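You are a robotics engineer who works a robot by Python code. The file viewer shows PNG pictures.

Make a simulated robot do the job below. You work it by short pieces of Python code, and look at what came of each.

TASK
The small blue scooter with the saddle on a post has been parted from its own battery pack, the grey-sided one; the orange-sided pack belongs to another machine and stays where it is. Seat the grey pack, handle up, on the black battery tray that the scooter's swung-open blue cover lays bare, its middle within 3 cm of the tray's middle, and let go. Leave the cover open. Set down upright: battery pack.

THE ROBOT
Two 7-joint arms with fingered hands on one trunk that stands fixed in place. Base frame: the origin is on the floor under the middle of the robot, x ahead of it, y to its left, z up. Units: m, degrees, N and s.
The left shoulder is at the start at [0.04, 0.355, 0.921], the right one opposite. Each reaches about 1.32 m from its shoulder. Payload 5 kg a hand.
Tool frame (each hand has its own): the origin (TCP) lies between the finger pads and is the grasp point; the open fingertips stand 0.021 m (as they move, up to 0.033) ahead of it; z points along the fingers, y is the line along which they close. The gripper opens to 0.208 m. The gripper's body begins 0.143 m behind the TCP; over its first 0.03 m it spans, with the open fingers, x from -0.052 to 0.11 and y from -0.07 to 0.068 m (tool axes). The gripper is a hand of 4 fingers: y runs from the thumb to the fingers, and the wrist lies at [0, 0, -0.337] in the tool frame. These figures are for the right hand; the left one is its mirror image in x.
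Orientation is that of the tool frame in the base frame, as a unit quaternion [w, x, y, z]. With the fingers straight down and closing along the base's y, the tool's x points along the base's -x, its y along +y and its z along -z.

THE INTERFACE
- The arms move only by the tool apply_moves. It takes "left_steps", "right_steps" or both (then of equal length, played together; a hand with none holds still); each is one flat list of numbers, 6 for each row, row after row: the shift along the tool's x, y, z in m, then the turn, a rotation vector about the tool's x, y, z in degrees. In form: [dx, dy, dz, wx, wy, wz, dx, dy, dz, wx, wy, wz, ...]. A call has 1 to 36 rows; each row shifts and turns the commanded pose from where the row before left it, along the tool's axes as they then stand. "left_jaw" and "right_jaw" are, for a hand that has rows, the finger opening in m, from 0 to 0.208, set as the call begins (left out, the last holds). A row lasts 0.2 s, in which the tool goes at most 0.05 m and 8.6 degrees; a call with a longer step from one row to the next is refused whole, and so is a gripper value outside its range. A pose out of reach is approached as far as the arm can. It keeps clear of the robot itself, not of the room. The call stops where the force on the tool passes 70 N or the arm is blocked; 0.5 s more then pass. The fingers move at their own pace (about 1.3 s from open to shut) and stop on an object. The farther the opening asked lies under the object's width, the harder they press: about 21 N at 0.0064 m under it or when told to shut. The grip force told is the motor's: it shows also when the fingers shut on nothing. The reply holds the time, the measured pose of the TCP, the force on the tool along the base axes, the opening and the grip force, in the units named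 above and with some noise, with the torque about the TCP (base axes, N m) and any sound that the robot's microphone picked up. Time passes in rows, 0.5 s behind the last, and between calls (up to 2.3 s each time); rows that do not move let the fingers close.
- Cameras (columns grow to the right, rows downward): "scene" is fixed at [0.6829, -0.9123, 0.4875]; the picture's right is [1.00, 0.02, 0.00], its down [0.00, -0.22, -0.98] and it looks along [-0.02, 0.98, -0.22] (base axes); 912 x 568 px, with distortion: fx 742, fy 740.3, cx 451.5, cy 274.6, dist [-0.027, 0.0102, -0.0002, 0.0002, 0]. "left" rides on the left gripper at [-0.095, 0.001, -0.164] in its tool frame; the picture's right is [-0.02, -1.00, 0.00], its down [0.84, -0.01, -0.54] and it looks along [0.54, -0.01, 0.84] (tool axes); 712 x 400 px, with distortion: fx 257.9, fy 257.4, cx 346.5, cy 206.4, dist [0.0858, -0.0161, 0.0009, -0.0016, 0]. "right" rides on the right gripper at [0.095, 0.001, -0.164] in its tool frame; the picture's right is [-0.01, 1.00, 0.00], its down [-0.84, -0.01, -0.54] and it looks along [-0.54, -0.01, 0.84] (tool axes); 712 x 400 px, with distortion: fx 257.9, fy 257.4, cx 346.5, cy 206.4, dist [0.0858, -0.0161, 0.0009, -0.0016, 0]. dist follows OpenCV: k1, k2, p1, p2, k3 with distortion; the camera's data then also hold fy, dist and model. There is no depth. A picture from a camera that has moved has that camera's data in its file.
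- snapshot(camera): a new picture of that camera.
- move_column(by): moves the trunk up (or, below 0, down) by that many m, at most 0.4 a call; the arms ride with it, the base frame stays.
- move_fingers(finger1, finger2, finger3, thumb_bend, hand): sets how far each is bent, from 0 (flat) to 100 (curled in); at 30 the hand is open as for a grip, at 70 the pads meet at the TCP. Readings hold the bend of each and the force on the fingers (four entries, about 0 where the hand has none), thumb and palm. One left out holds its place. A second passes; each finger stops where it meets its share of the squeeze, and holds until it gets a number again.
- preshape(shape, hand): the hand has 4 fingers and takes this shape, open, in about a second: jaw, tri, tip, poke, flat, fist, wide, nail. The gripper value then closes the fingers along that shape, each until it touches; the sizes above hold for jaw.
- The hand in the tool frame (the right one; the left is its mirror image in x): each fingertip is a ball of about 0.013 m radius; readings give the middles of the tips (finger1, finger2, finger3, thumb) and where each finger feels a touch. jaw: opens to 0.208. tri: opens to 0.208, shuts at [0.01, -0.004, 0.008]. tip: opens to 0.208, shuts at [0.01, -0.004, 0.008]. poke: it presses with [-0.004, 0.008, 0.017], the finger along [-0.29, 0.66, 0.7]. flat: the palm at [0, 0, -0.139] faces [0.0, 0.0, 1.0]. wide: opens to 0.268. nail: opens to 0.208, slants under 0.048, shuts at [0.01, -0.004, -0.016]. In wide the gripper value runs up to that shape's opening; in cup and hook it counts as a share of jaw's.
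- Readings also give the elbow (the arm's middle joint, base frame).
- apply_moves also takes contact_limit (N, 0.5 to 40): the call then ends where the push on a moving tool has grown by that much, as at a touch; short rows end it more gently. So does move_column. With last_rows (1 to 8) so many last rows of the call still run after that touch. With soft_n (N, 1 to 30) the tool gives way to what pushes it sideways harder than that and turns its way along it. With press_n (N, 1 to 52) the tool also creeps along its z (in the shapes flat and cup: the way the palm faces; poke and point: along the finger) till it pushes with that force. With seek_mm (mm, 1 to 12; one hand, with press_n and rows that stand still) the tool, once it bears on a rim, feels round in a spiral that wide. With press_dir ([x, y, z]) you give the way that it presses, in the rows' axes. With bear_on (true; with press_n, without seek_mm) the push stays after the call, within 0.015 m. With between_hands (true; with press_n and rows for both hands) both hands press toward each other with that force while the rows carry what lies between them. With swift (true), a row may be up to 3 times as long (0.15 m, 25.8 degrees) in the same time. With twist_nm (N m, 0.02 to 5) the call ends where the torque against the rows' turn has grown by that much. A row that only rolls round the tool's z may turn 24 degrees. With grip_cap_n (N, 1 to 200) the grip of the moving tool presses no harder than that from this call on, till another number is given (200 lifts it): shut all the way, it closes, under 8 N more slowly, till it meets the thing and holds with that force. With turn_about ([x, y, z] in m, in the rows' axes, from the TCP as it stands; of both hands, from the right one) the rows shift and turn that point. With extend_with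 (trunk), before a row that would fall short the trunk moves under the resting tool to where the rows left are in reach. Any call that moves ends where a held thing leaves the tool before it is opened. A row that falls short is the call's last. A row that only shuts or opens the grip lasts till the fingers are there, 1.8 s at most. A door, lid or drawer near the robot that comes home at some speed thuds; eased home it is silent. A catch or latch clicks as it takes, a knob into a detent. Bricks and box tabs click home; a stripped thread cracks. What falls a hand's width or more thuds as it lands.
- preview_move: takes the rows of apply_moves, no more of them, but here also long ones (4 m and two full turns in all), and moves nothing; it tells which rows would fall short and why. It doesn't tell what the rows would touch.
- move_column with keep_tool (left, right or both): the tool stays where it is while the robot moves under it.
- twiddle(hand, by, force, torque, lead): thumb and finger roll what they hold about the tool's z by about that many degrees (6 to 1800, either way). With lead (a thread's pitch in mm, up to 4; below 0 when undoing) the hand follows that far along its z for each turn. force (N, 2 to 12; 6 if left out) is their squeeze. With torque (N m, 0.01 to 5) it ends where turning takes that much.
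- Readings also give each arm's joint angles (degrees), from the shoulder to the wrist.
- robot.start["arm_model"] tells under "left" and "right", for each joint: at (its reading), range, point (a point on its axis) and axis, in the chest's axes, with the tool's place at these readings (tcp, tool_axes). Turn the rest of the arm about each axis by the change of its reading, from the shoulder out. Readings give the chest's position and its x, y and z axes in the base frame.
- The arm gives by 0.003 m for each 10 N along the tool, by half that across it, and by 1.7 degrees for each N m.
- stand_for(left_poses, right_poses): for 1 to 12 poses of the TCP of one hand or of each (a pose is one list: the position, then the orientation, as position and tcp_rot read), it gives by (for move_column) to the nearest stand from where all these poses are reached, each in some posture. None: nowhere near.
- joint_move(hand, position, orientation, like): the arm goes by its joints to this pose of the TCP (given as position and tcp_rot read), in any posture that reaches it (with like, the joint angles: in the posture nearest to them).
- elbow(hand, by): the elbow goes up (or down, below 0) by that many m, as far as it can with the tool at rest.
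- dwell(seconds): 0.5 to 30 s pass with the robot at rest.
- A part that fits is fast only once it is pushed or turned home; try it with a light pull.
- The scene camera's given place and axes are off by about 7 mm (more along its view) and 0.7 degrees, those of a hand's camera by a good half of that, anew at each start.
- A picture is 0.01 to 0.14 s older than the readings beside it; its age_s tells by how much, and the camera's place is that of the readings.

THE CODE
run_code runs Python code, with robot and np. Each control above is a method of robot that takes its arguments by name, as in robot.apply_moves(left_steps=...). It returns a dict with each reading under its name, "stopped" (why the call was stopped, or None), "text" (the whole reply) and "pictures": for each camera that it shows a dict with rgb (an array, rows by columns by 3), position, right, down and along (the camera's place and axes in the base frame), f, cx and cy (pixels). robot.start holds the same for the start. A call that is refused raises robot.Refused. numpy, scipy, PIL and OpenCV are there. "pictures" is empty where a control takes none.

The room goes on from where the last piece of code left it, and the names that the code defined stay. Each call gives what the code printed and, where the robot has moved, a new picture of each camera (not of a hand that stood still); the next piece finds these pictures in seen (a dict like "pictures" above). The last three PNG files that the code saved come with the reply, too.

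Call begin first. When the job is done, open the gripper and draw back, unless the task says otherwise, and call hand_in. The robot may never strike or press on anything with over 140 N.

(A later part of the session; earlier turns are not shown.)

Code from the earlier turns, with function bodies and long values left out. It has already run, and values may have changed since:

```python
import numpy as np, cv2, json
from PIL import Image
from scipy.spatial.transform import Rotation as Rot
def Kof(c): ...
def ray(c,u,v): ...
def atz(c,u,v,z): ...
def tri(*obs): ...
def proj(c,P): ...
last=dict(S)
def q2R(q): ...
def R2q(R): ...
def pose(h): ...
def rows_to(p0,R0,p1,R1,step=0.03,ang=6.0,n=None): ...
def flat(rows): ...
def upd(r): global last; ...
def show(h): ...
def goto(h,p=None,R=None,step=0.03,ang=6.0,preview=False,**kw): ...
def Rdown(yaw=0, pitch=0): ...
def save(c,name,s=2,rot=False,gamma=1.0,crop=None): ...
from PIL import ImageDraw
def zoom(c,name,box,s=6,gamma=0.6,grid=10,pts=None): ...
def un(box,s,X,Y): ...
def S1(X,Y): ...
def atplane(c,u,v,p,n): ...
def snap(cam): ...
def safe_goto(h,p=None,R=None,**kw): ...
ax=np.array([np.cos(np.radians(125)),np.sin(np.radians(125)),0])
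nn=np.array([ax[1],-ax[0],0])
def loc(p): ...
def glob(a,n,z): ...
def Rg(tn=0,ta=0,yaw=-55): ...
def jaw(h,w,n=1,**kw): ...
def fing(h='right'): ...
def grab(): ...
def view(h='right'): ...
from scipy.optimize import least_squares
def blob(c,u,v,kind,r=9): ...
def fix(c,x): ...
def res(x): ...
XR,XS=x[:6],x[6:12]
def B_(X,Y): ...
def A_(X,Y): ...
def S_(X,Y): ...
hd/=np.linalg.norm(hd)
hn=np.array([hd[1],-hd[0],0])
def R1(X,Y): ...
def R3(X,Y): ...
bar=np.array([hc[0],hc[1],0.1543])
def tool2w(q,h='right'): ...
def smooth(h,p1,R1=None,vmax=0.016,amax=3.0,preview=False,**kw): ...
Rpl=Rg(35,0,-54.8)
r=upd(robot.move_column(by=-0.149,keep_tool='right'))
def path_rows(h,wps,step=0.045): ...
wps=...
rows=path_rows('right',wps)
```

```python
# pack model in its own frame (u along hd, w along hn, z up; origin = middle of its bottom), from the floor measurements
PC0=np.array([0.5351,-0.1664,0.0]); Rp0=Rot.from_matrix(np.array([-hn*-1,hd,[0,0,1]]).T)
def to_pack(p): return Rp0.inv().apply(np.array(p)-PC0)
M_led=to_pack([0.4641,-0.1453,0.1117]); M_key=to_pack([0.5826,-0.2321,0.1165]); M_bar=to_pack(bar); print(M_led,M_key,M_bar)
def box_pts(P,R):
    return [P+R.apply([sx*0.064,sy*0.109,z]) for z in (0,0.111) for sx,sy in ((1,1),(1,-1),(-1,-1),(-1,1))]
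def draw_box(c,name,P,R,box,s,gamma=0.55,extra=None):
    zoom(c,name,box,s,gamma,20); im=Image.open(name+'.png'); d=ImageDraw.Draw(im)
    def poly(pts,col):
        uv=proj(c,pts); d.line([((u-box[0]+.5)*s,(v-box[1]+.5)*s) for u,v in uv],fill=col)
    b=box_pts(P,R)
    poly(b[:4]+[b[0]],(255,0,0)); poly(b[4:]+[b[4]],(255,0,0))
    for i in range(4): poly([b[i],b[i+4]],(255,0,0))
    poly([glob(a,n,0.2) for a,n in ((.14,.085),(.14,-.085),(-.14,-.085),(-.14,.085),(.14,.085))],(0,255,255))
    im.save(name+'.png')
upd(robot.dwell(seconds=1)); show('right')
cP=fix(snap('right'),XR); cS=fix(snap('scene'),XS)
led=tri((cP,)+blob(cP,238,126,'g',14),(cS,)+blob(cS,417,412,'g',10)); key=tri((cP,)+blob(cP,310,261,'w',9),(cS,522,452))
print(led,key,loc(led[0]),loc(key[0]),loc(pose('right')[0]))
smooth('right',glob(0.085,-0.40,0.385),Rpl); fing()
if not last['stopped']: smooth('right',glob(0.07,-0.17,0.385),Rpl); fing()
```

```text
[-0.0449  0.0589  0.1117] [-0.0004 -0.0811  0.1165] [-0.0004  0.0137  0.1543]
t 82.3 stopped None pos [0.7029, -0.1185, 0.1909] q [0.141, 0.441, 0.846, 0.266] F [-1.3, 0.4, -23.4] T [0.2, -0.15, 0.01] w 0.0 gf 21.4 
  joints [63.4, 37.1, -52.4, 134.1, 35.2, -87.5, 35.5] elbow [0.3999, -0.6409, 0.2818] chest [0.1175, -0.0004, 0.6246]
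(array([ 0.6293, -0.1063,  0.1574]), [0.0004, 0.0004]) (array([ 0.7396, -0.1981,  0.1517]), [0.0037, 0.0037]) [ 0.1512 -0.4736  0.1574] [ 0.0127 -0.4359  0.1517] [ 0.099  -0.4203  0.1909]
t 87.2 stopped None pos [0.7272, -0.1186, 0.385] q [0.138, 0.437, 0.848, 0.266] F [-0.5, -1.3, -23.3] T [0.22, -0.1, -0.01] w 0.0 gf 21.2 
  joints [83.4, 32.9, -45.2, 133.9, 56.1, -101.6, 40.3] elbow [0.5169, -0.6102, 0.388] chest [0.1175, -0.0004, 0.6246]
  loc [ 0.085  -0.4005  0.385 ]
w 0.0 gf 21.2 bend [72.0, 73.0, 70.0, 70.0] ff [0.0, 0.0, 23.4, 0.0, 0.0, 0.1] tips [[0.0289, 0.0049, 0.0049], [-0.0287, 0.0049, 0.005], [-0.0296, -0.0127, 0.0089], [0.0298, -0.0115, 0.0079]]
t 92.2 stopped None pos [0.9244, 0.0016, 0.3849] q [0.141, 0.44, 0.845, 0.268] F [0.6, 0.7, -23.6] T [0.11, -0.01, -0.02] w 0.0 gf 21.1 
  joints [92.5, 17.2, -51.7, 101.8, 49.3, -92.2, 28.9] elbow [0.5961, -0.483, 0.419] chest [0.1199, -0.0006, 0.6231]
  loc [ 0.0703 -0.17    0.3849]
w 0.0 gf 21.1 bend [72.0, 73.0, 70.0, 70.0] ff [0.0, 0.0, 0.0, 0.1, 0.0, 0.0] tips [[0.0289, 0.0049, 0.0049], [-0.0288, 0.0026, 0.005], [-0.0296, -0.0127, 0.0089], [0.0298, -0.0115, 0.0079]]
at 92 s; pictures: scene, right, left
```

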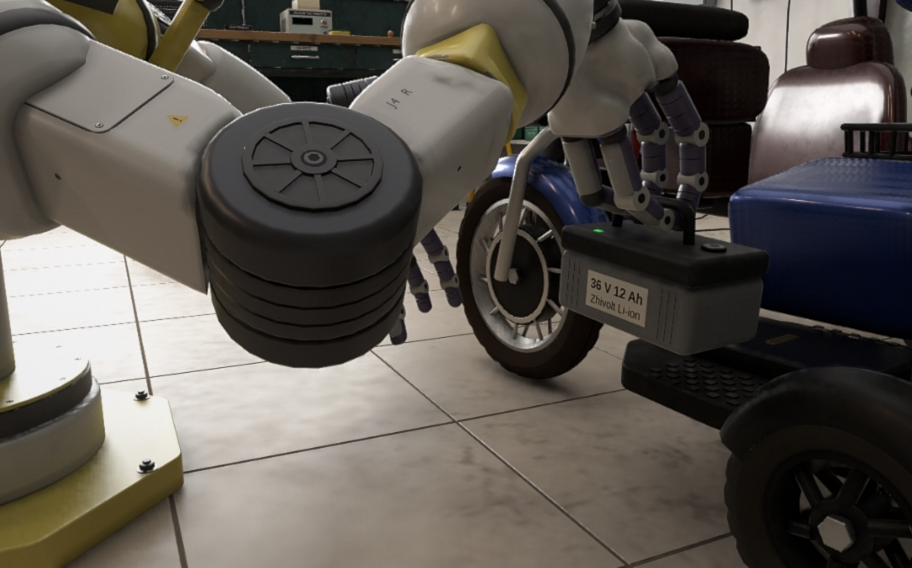

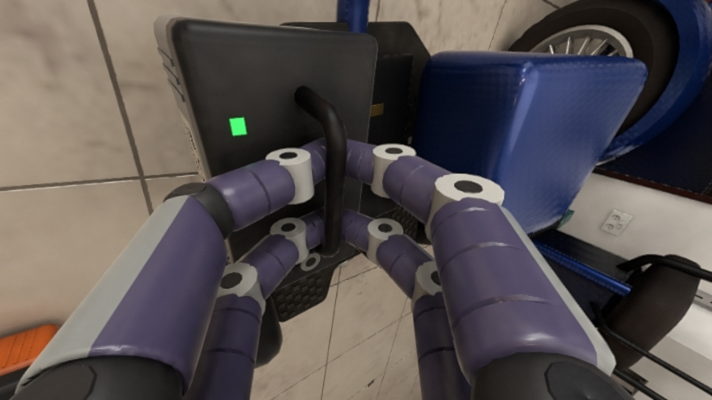

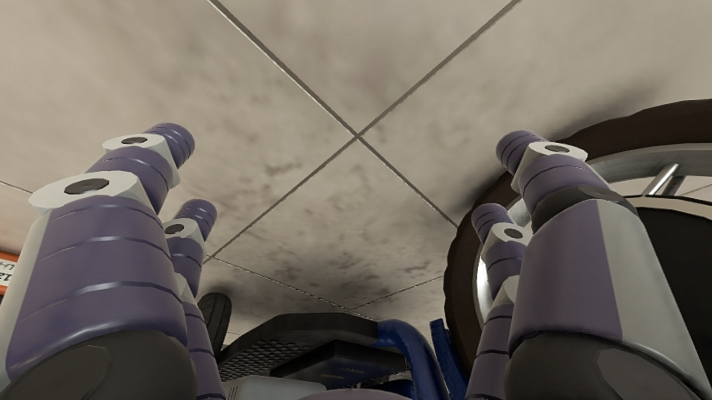

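```python
for p,pt in [([0.73,0.14,0.25],55),([0.72,0.14,0.22],50),([0.70,0.15,0.2],42)]:
    if safe_goto('left',p,Rdown(-198,-pt)): break
upd(robot.dwell(seconds=1)); show('right')
cL=snap('left'); cP=fix(snap('right'),XR); cS=fix(snap('scene'),XS)
save(cL,'l1',2,True,0.6)
zoom(cS,'z2',(530,130,800,380),5,0.5,20)
```

```text
every row is in reach
left fingertips at the last pose, as now bent (base frame): [[0.683, 0.032, 0.222], [0.715, 0.022, 0.27], [0.787, 0.244, 0.271], [0.756, 0.255, 0.223]]
t 94.6 stopped None pos [0.7297, 0.1407, 0.251] q [0.073, 0.875, -0.14, 0.457] F [-0.7, 0.0, -0.3] T [0.02, 0.03, -0.01] w 0.2079 gf 0.1 
  joints [70.0, 43.4, -68.4, 141.9, 7.1, -83.1, -25.8] elbow [0.4075, 0.6774, 0.3292] chest [0.12, -0.0003, 0.6224]
t 95.6 stopped None pos [0.9244, 0.0016, 0.3848] q [0.141, 0.44, 0.845, 0.268] F [0.3, -0.3, -23.3] T [0.21, -0.12, -0.01] w 0.0 gf 21.4 
  joints [92.7, 17.2, -51.7, 101.8, 49.3, -92.3, 28.9] elbow [0.5966, -0.4753, 0.4239] chest [0.12, -0.0003, 0.6224]
at 96 s; pictures: scene, left, l1.png, z2.png
```

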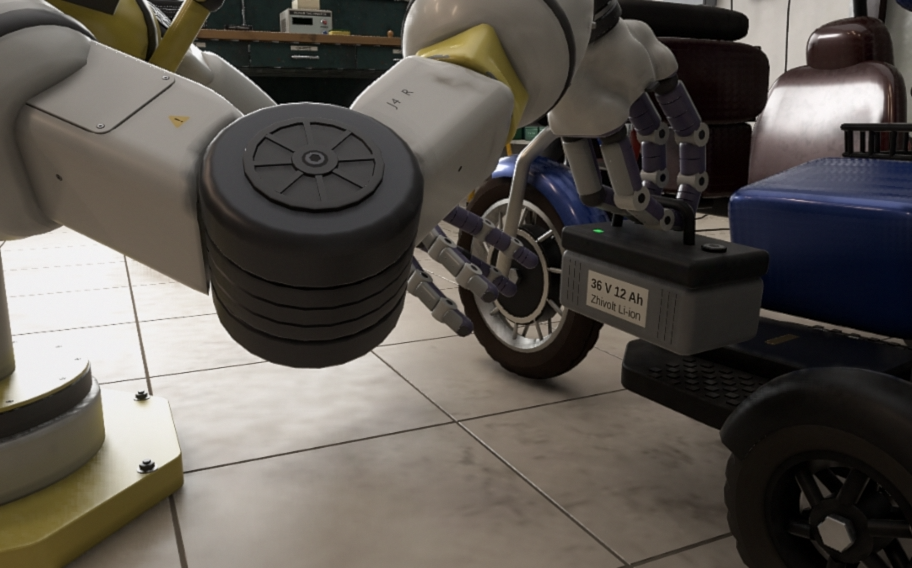

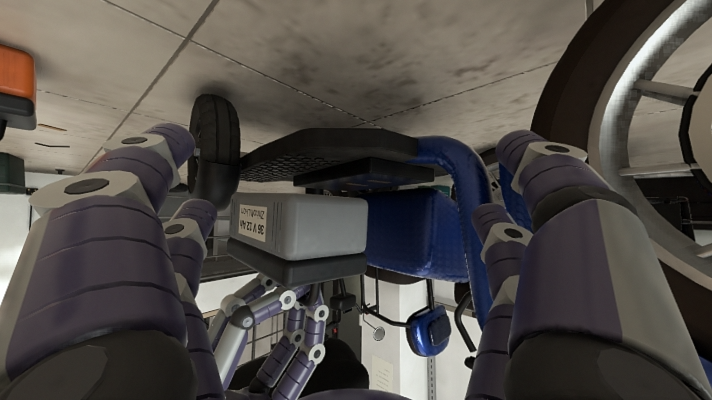

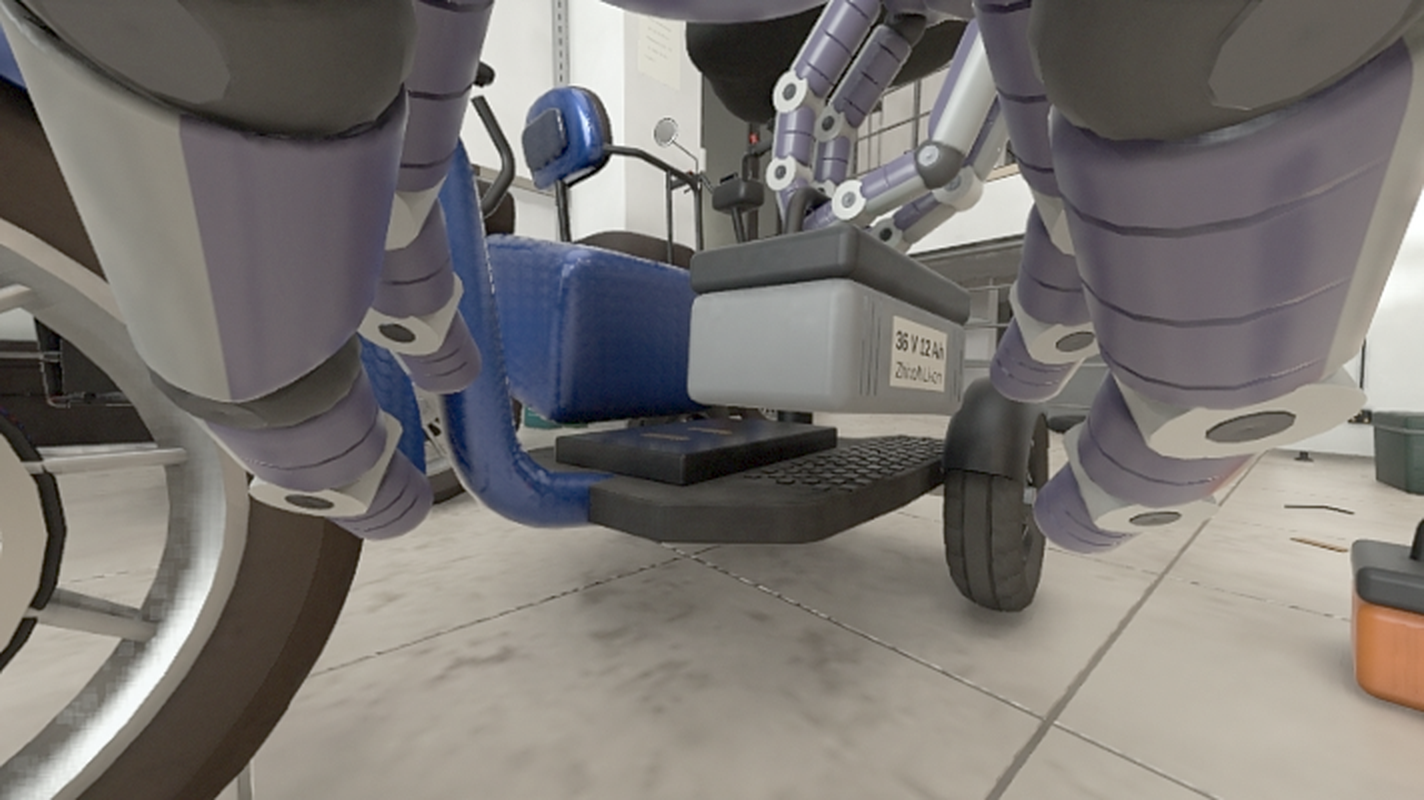

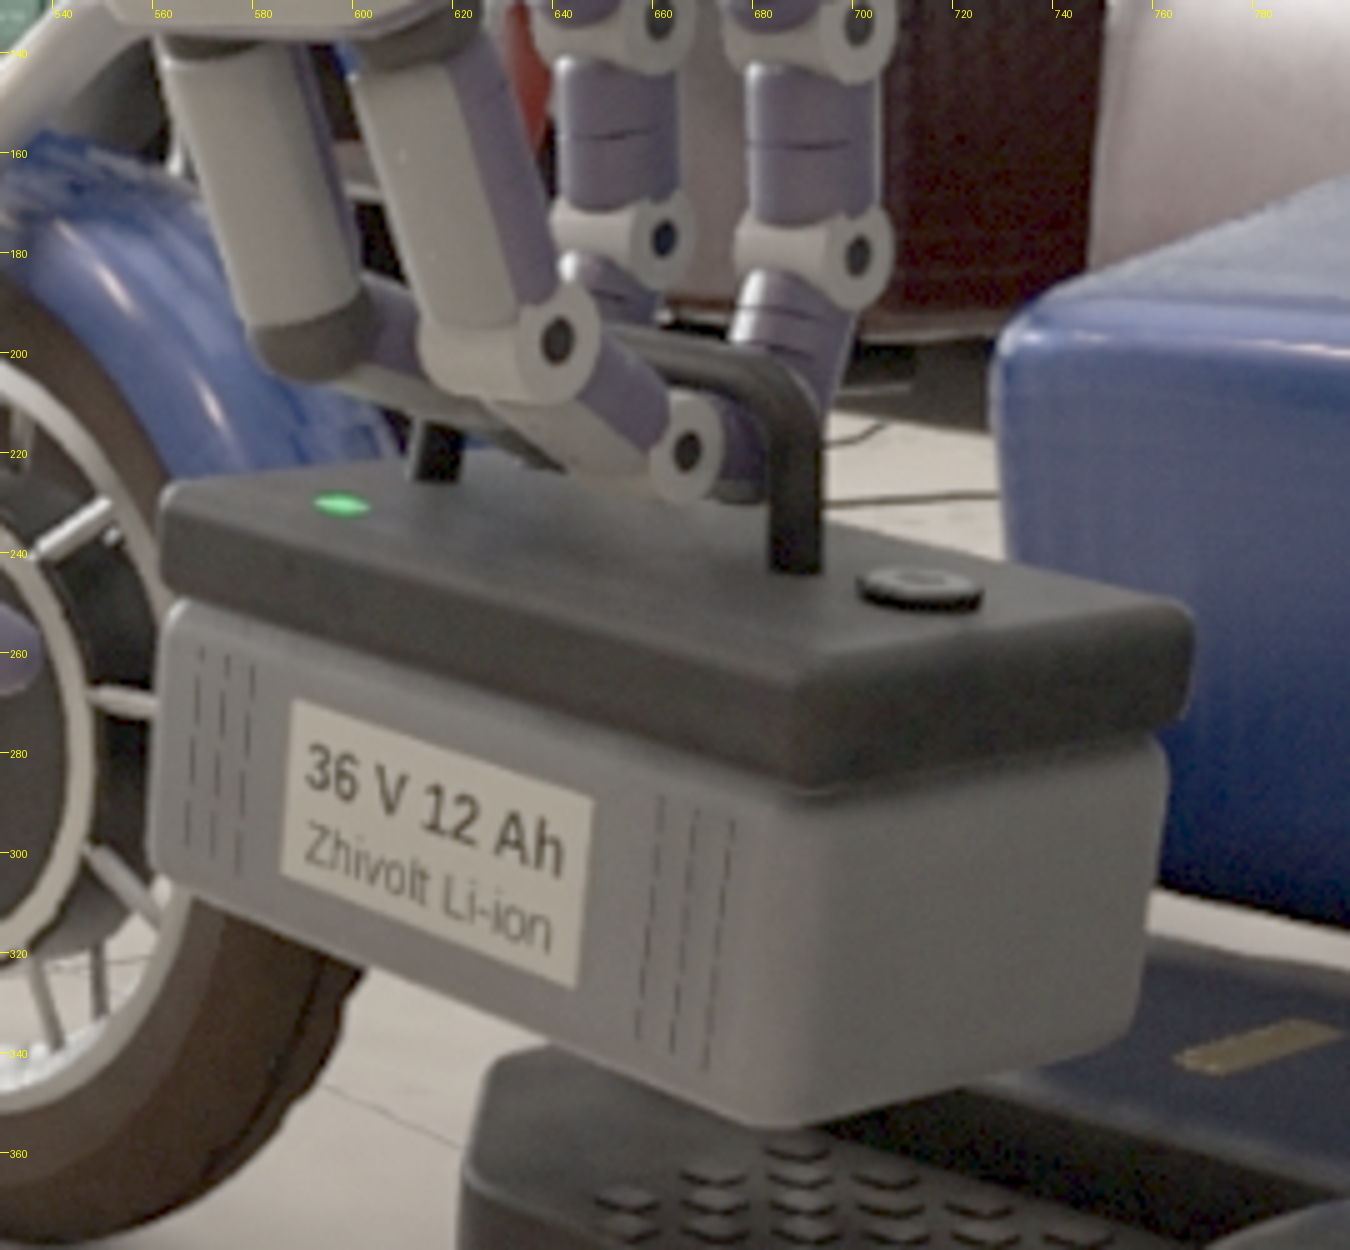

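```python
M_p1=to_pack([0.4917,-0.1078,0.1117]);M_p2=to_pack([0.5616,-0.2034,0.1117])
def fit_pack(obs,P0,R0):
    def f(x):
        R=Rot.from_rotvec(x[3:])*R0
        return np.concatenate([proj(c,P0+x[:3]+R.apply(m))[0]-np.array(uv) for c,m,uv in obs])
    s=least_squares(f,np.zeros(6)); return P0+s.x[:3],Rot.from_rotvec(s.x[3:])*R0,s.fun
Rtray=Rot.from_matrix(np.array([nn,ax,[0,0,1]]).T)
def Z(X,Y): return un((530,130),5,X,Y)
obs=[(cP,M_led,blob(cP,238,126,'g',14)),(cP,M_key,blob(cP,310,261,'w',9)),(cS,M_led,Z(341,505)),(cS,M_key,Z(922,580)),(cS,M_p1,Z(437,477)),(cS,M_p2,Z(796,568)),(cP,M_p1,(302.5,94.5))]
p,R=pose('right')
Pp,Rp,f=fit_pack(obs,p-[0,0,0.146],Rtray); print(np.round(f,1))
print('pack bottom centre',loc(Pp),'tcp',loc(p),'rot in tray axes (about n, a, z)',(Rtray.inv()*Rp).as_rotvec(degrees=True))
print([loc(b) for b in box_pts(Pp,Rp)]); print('bar',loc(Pp+Rp.apply(M_bar)))
relP=R.inv().apply(Pp-p); relR=R.inv()*Rp
draw_box(cS,'z2',Pp,Rp,(530,130,912,400),4); draw_box(cL,'z3',Pp,Rp,(200,120,500,340),5)
```

```text
[-0.5 -1.9  4.   3.   0.3 -1.4 -1.   2.6 -0.3 -0.2 -1.   2.  -0.1  1.2]
pack bottom centre [ 0.0723 -0.1825  0.2351] tcp [ 0.0703 -0.17    0.3848] rot in tray axes (about n, a, z) [ 4.8408  0.8378 -2.8137]
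[array([ 0.1777, -0.1132,  0.2432]), array([-0.0393, -0.124 ,  0.2249]), array([-0.0331, -0.2518,  0.227 ]), array([ 0.1839, -0.241 ,  0.2453]), array([ 0.1683, -0.1118,  0.3538]), array([-0.0487, -0.1226,  0.3355]), array([-0.0425, -0.2504,  0.3376]), array([ 0.1745, -0.2396,  0.3559])]
bar [ 0.0729 -0.1803  0.39  ]
at 96 s; pictures: z2.png, z3.png
```

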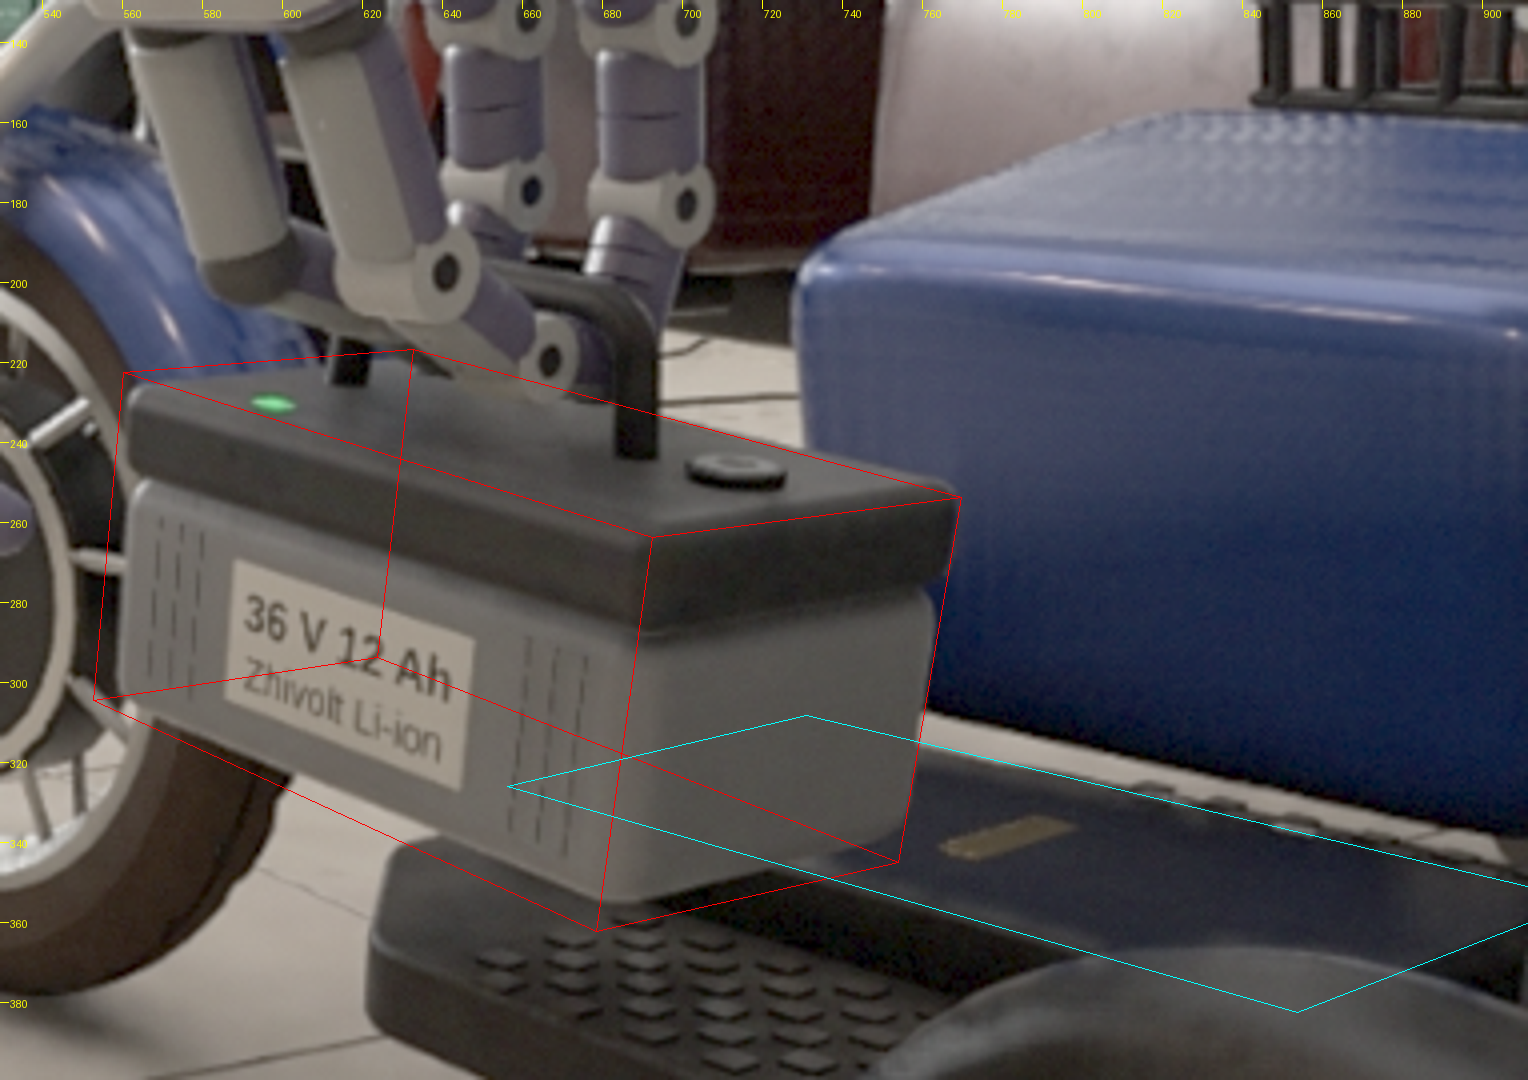

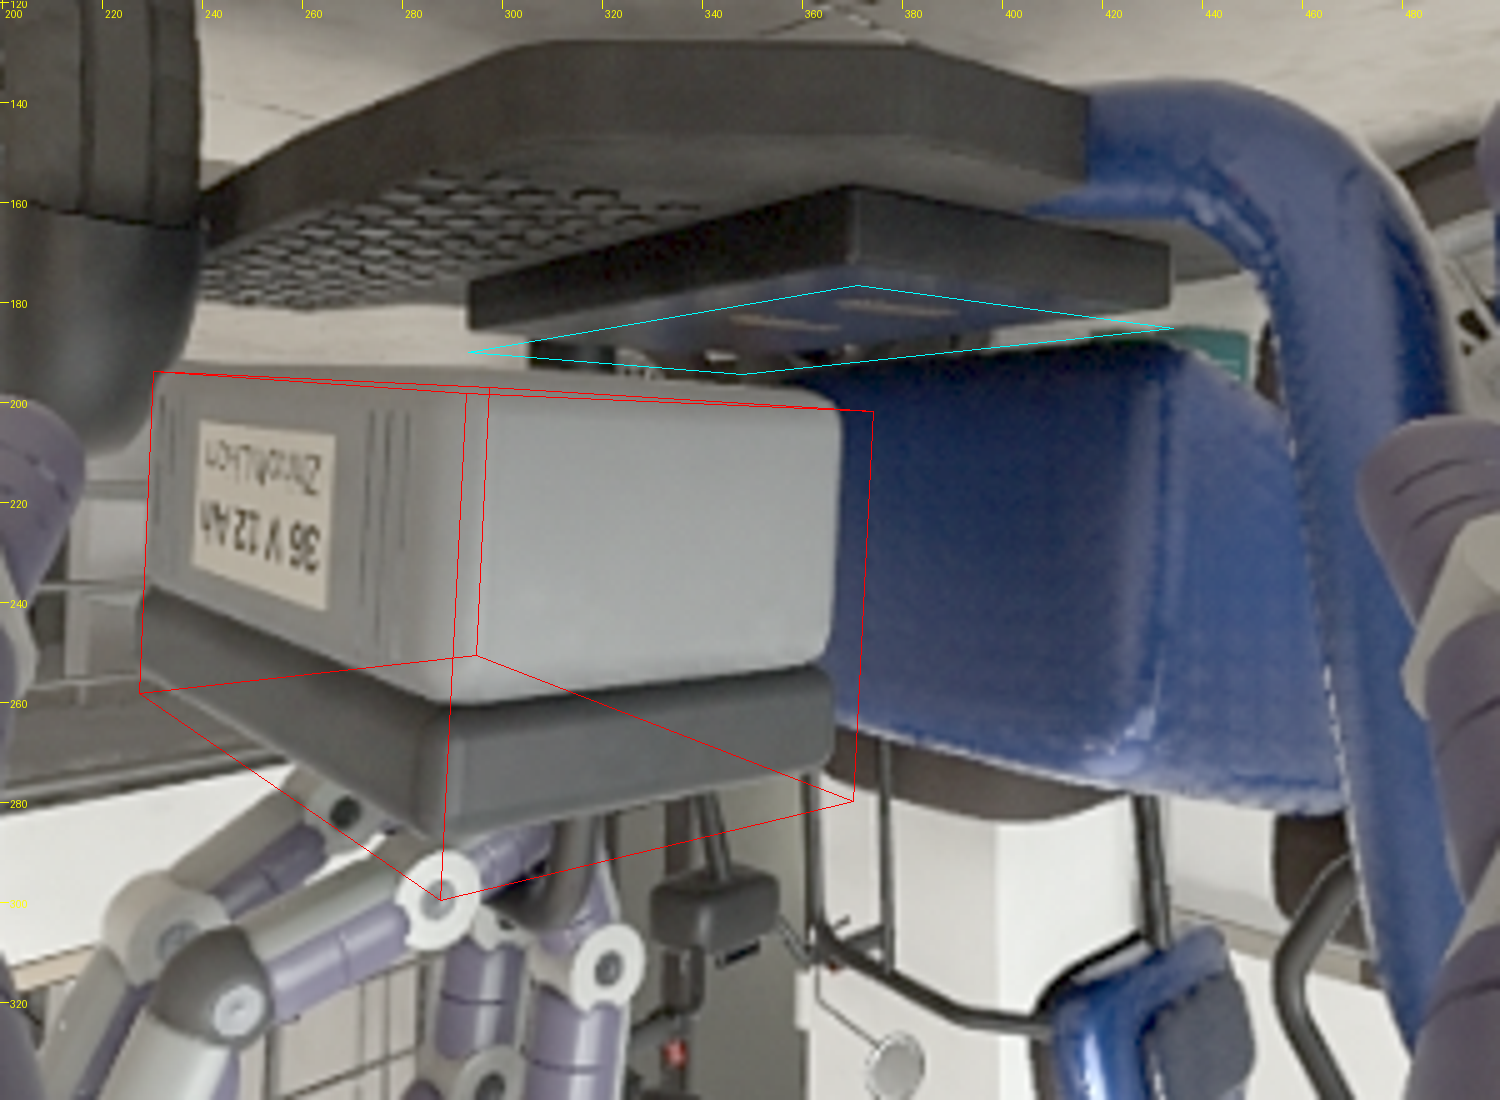

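```python
p_,e=tri((cP,525,63),(cS,733,197),(cL,424,271)); print('cover corner',loc(p_),e)
p_,e=tri((cP,430,55),(cS,744,298),(cL,431,190)); print('cover low corner',loc(p_),e)
print('edge pts',[loc(atz(cP,u,v,0.37)) for u,v in [(524,70),(508,130),(497,170)]])
Rpl2=Rg(35,3,-52.8)
smooth('right',glob(0.02,-0.10,0.378),Rpl2,vmax=0.008,contact_limit=8); fing()
if not last['stopped']: smooth('right',glob(0.002,-0.045,0.372),Rpl2,vmax=0.006,contact_limit=6); fing()
upd(robot.dwell(seconds=1)); show('right')
def look():
    global cL,cP,cS
    cL=snap('left'); cP=fix(snap('right'),XR); cS=fix(snap('scene'),XS)
    p,R=pose('right'); Pp=p+R.apply(relP); Rp=R*relR
    draw_box(cS,'z2',Pp,Rp,(600,130,912,400),4); zoom(cL,'z3',(240,130,500,400),4,0.55,20); Image.open('z3.png').rotate(180).save('z3.png')
look()
```

```text
cover corner [0.1362 0.0631 0.3713] [0.0049, 0.0018, 0.0059]
cover low corner [0.133  0.1013 0.2138] [0.0108, 0.0028, 0.0112]
edge pts [array([0.133 , 0.0755, 0.37  ]), array([0.0681, 0.0875, 0.37  ]), array([0.0124, 0.0958, 0.37  ])]
t 100.8 stopped None pos [1.0097, -0.0011, 0.3781] q [0.164, 0.43, 0.852, 0.25] F [-0.1, -0.7, -22.9] T [0.28, -0.06, -0.02] w 0.0 gf 20.9 
  joints [96.1, 14.1, -53.3, 88.7, 47.8, -87.5, 20.7] elbow [0.6097, -0.4486, 0.445] chest [0.1198, -0.0003, 0.6229]
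  loc [ 0.0192 -0.1017  0.3781]
w 0.0 gf 20.9 bend [72.0, 73.0, 70.0, 70.0] ff [0.1, 0.0, 24.4, 0.0, 0.0, 0.0] tips [[0.0289, 0.0049, 0.0049], [-0.0288, 0.0026, 0.005], [-0.0296, -0.0127, 0.0089], [0.0298, -0.0115, 0.0079]]
t 104.7 stopped None pos [1.0682, 0.0173, 0.3733] q [0.169, 0.431, 0.849, 0.253] F [0.1, 0.8, -23.5] T [0.29, -0.07, -0.04] w 0.0 gf 20.8 
  joints [98.5, 10.0, -53.9, 77.8, 46.9, -82.8, 16.4] elbow [0.6214, -0.4146, 0.4627] chest [0.1203, -0.0003, 0.6219]
  loc [ 0.0007 -0.0432  0.3733]
w 0.0 gf 20.8 bend [72.0, 73.0, 70.0, 70.0] ff [0.1, 0.1, 24.9, 0.0, 0.0, 0.1] tips [[0.0289, 0.0049, 0.0049], [-0.0288, 0.0026, 0.005], [-0.0296, -0.0127, 0.0089], [0.0298, -0.0115, 0.0079]]
t 105.7 stopped None pos [1.0682, 0.0171, 0.3731] q [0.169, 0.431, 0.849, 0.253] F [0.0, 0.3, -23.9] T [0.33, -0.08, 0.03] w 0.0 gf 21.2 
  joints [98.5, 10.0, -53.9, 77.8, 46.9, -82.8, 16.4] elbow [0.6214, -0.4146, 0.4627] chest [0.1203, -0.0003, 0.622]
at 106 s; pictures: scene, right, z2.png, z3.png
```

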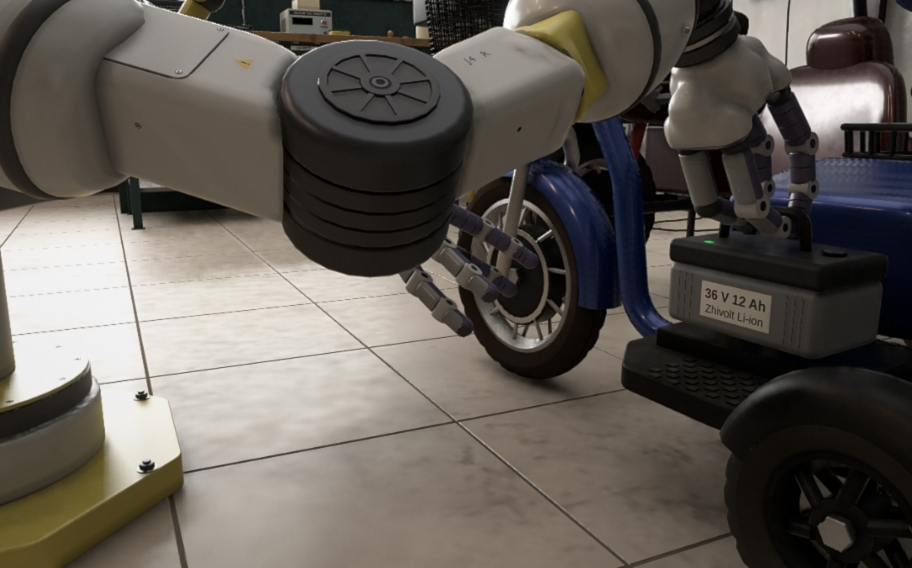

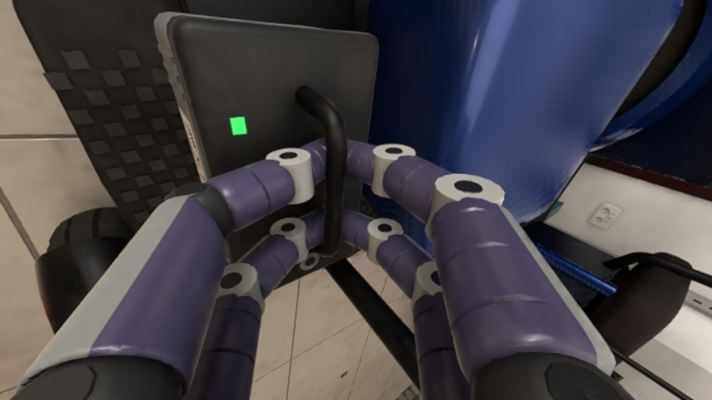

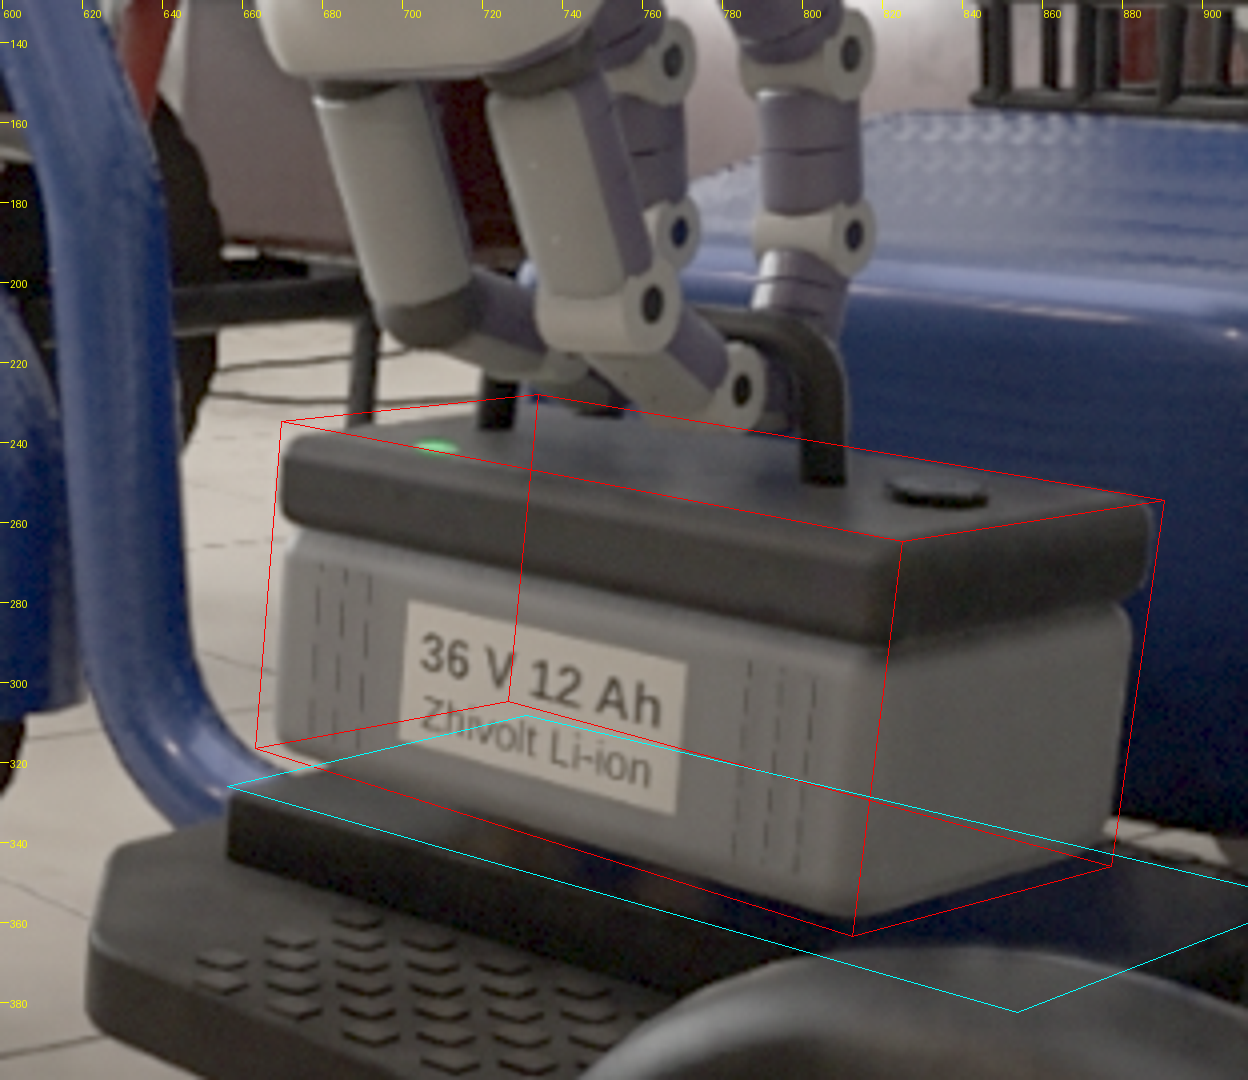

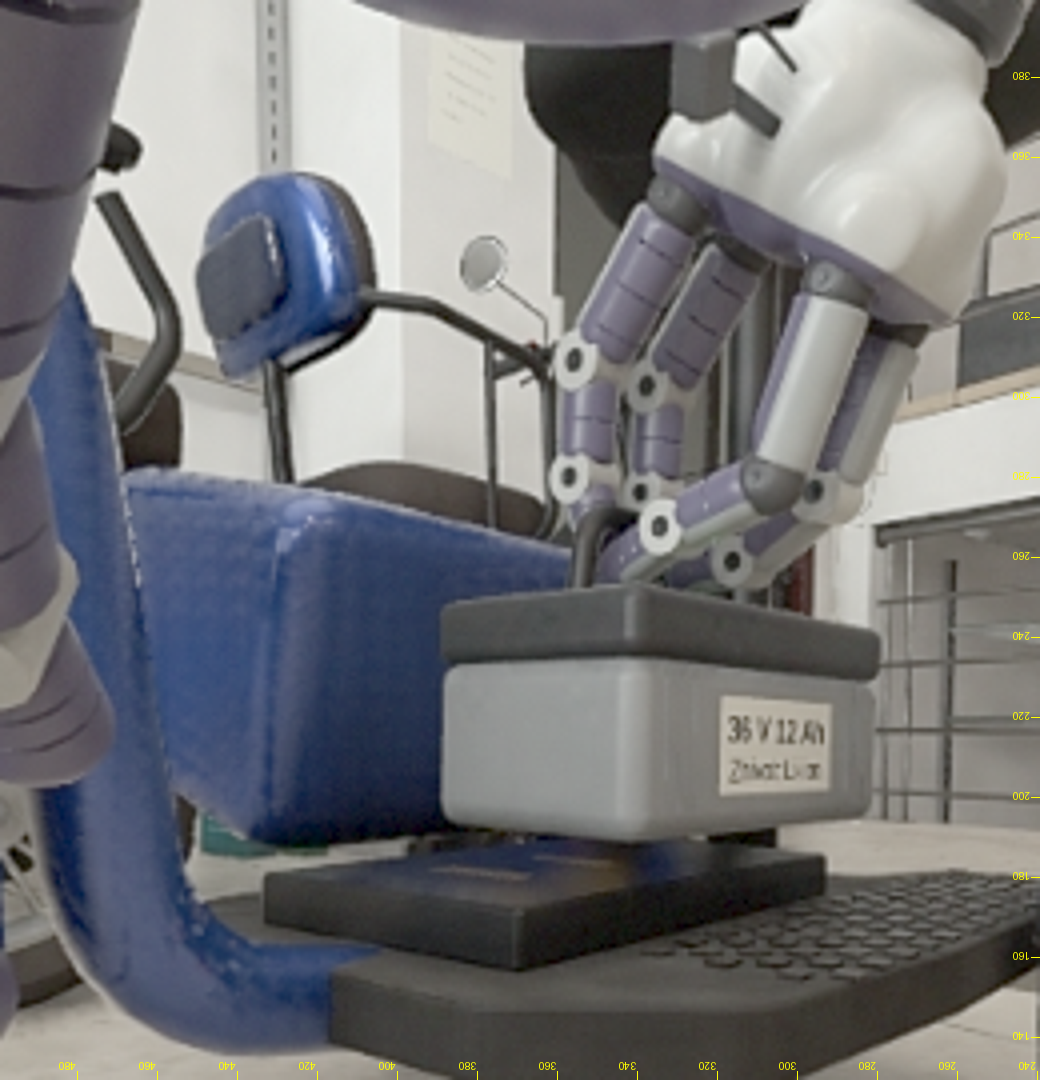

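```python
smooth('right',glob(-0.001,0.001,0.366),Rpl2,vmax=0.004,contact_limit=4); fing()
upd(robot.dwell(seconds=1)); show('right'); print(loc(pose('right')[0]))
look()
p,R=pose('right'); Pp=p+R.apply(relP); Rp=R*relR; print(loc(Pp),(Rtray.inv()*Rp).as_rotvec(degrees=True))
```

```text
t 109.7 stopped None pos [1.1046, 0.0406, 0.3634] q [0.166, 0.431, 0.85, 0.252] F [0.1, 0.5, -25.1] T [0.34, -0.1, -0.02] w 0.0 gf 21.4 
  joints [100.6, 5.7, -54.2, 68.2, 46.9, -79.4, 13.0] elbow [0.6302, -0.3749, 0.4766] chest [0.1191, -0.0006, 0.6216]
  loc [-0.0011 -0.      0.3634]
w 0.0 gf 21.4 bend [72.0, 73.0, 70.0, 70.0] ff [0.0, 0.0, 24.9, 0.0, 0.0, 0.0] tips [[0.0289, 0.0049, 0.0049], [-0.0288, 0.0026, 0.005], [-0.0296, -0.0127, 0.0089], [0.0298, -0.0115, 0.0079]]
t 110.7 stopped None pos [1.1056, 0.0406, 0.3653] q [0.161, 0.433, 0.851, 0.25] F [0.7, -0.4, -23.3] T [0.3, -0.03, 0.03] w 0.0 gf 21.5 
  joints [100.8, 5.5, -54.0, 67.5, 47.3, -79.6, 12.6] elbow [0.6312, -0.3743, 0.479] chest [0.119, -0.0006, 0.6216]
[-0.0017  0.0008  0.3653]
[-0.0079 -0.0138  0.2159] [ 1.6645  1.5714 -2.7939]
at 111 s; pictures: scene, right, z2.png, z3.png
```

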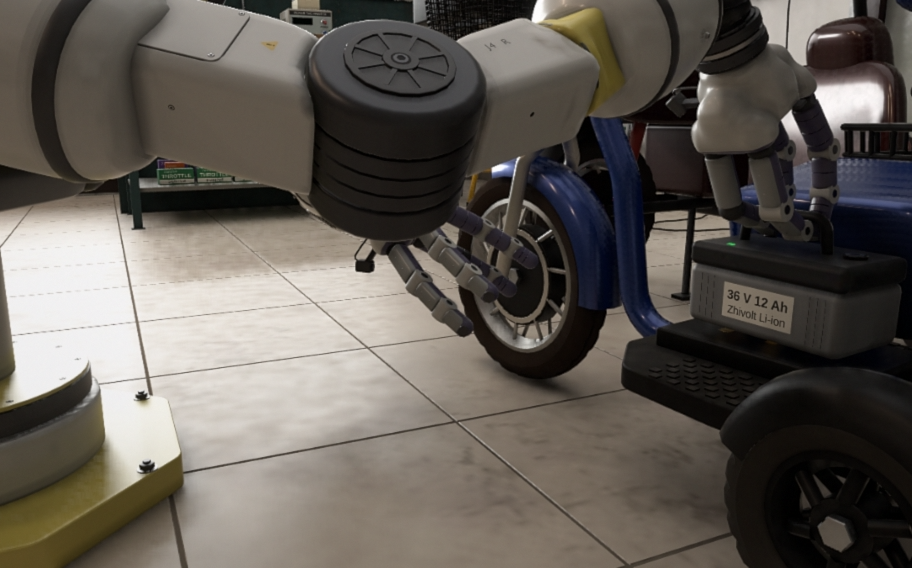

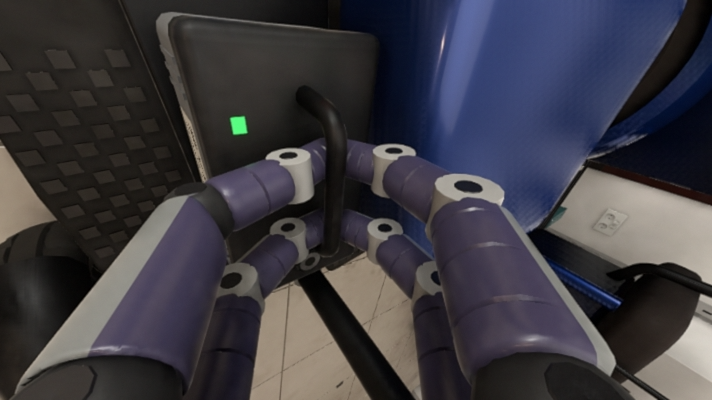

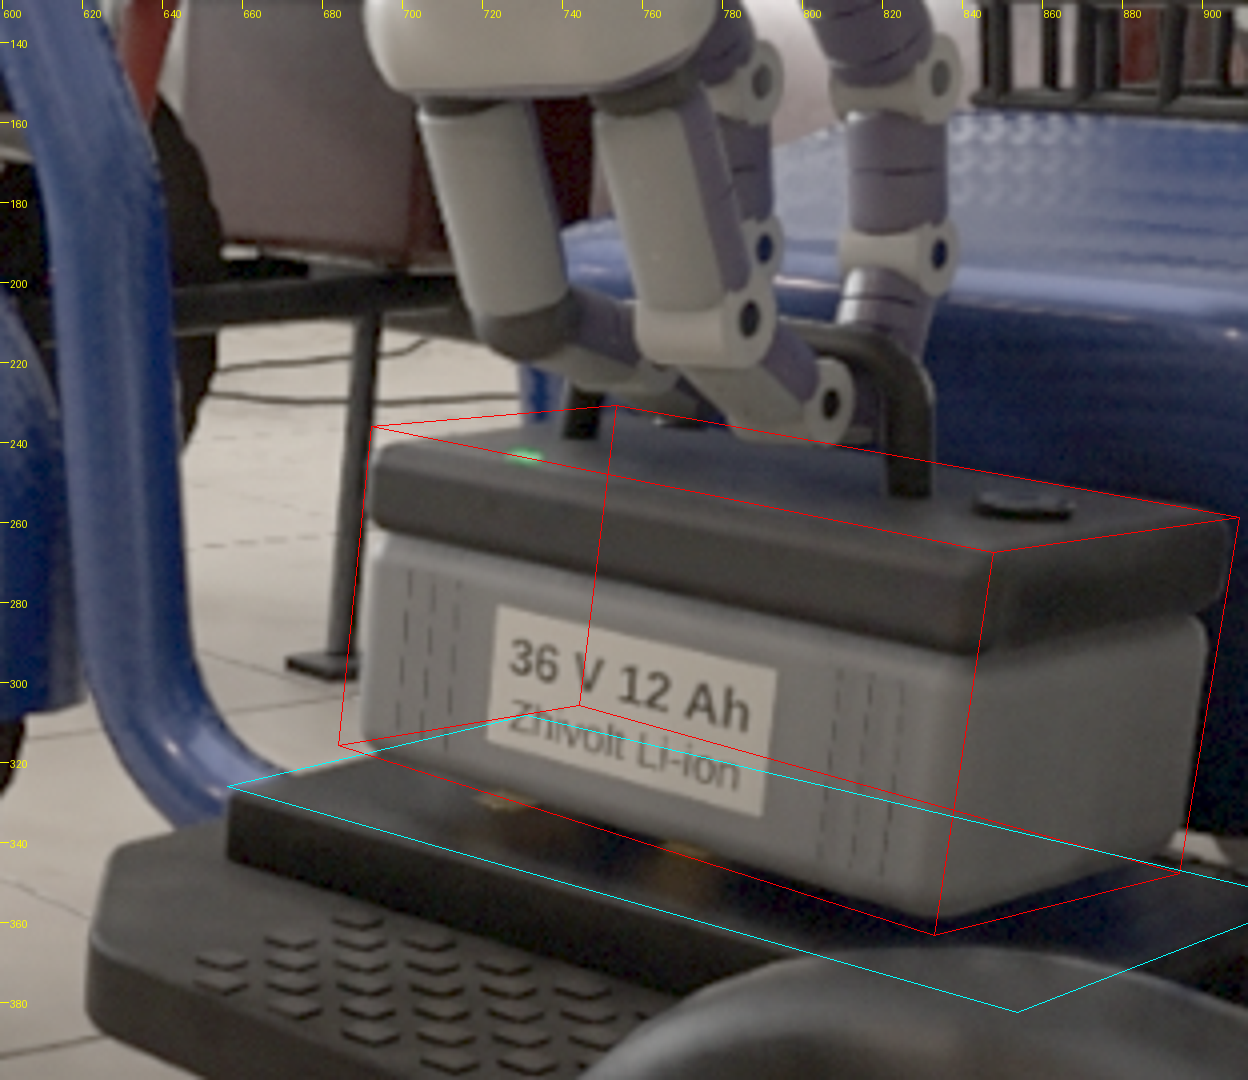

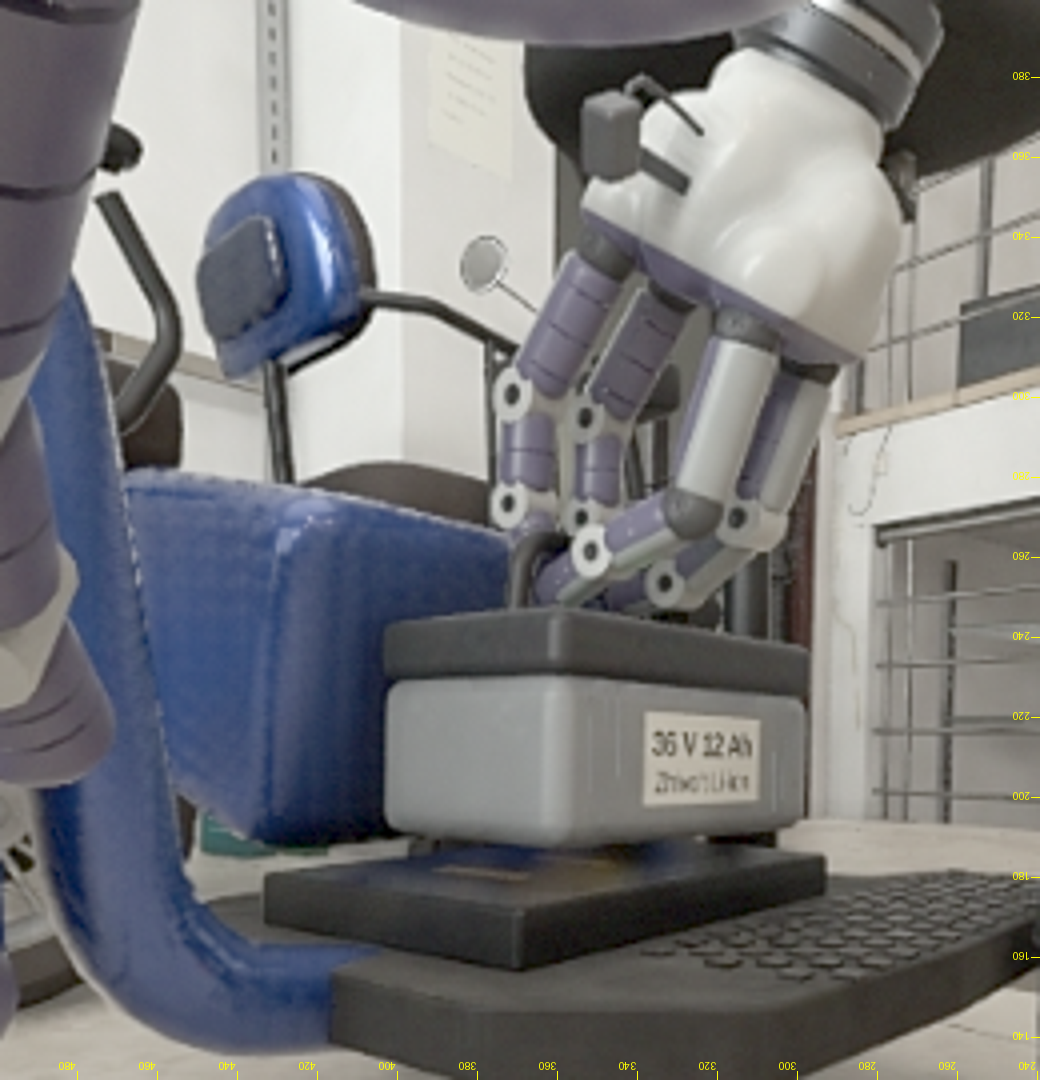

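```python
Rpl3=Rg(35,3,-51.0)
smooth('right',glob(0.005,0.004,0.363),Rpl3,vmax=0.003,contact_limit=4)
for i in range(12):
    p,R=pose('right'); d=R.inv().apply([0,0,-0.0015])
    r=upd(robot.apply_moves(right_steps=flat([list(d)+[0,0,0]]*2+[[0]*6]*3)))
    F=np.array(last['right_mean force']); print(loc(pose('right')[0]),'Fn,Fa,Fz',round(F@nn,1),round(F@ax,1),F[2],last['right_ft_torque'],last['stopped'])
    if F[2]>-2.0 or last['stopped'] or abs(F@nn)>8: break
fing(); look()
```

```text
t 112.2 stopped None pos [1.1032, 0.0497, 0.3617] q [0.17, 0.418, 0.857, 0.25] F [-0.5, 0.4, -23.3] T [0.29, -0.02, 0.0] w 0.0 gf 20.5 
  joints [100.8, 5.2, -54.9, 67.9, 46.8, -79.0, 11.8] elbow [0.6303, -0.3736, 0.4786] chest [0.119, -0.0006, 0.6216]
  loc [0.0072 0.004  0.3617]
[0.0059 0.0039 0.3598] Fn,Fa,Fz -0.1 -0.1 -23.7 [0.34, -0.1, -0.05] None
[0.0044 0.0032 0.3563] Fn,Fa,Fz -0.1 0.2 -23.49 [0.34, -0.05, 0.01] None
[0.0052 0.0036 0.3532] Fn,Fa,Fz 0.0 0.0 -23.75 [0.38, -0.06, -0.02] None
[0.0052 0.0036 0.3493] Fn,Fa,Fz -0.2 0.0 -23.53 [0.3, -0.05, -0.02] None
[0.0057 0.0041 0.3476] Fn,Fa,Fz 0.0 0.2 -23.28 [0.34, -0.04, -0.02] None
[0.0068 0.0025 0.3474] Fn,Fa,Fz 1.7 -0.6 -18.24 [0.35, 0.04, -0.01] None
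[0.0058 0.0025 0.3452] Fn,Fa,Fz 1.9 0.8 -8.44 [0.19, 0.04, 0.0] None
[0.0056 0.0016 0.346 ] Fn,Fa,Fz 2.7 0.4 -3.42 [0.08, 0.04, 0.01] None
[0.0067 0.0024 0.3442] Fn,Fa,Fz 3.4 0.6 -0.83 [0.05, 0.04, -0.05] None
w 0.0 gf 20.9 bend [72.0, 73.0, 70.0, 70.0] ff [0.0, 0.1, 0.0, 0.0, 0.0, 0.0] tips [[0.0289, 0.0049, 0.0049], [-0.0287, 0.0039, 0.0055], [-0.029, -0.0121, 0.0083], [0.0301, -0.0105, 0.0081]]
at 123 s; pictures: scene, right, z2.png, z3.png
```

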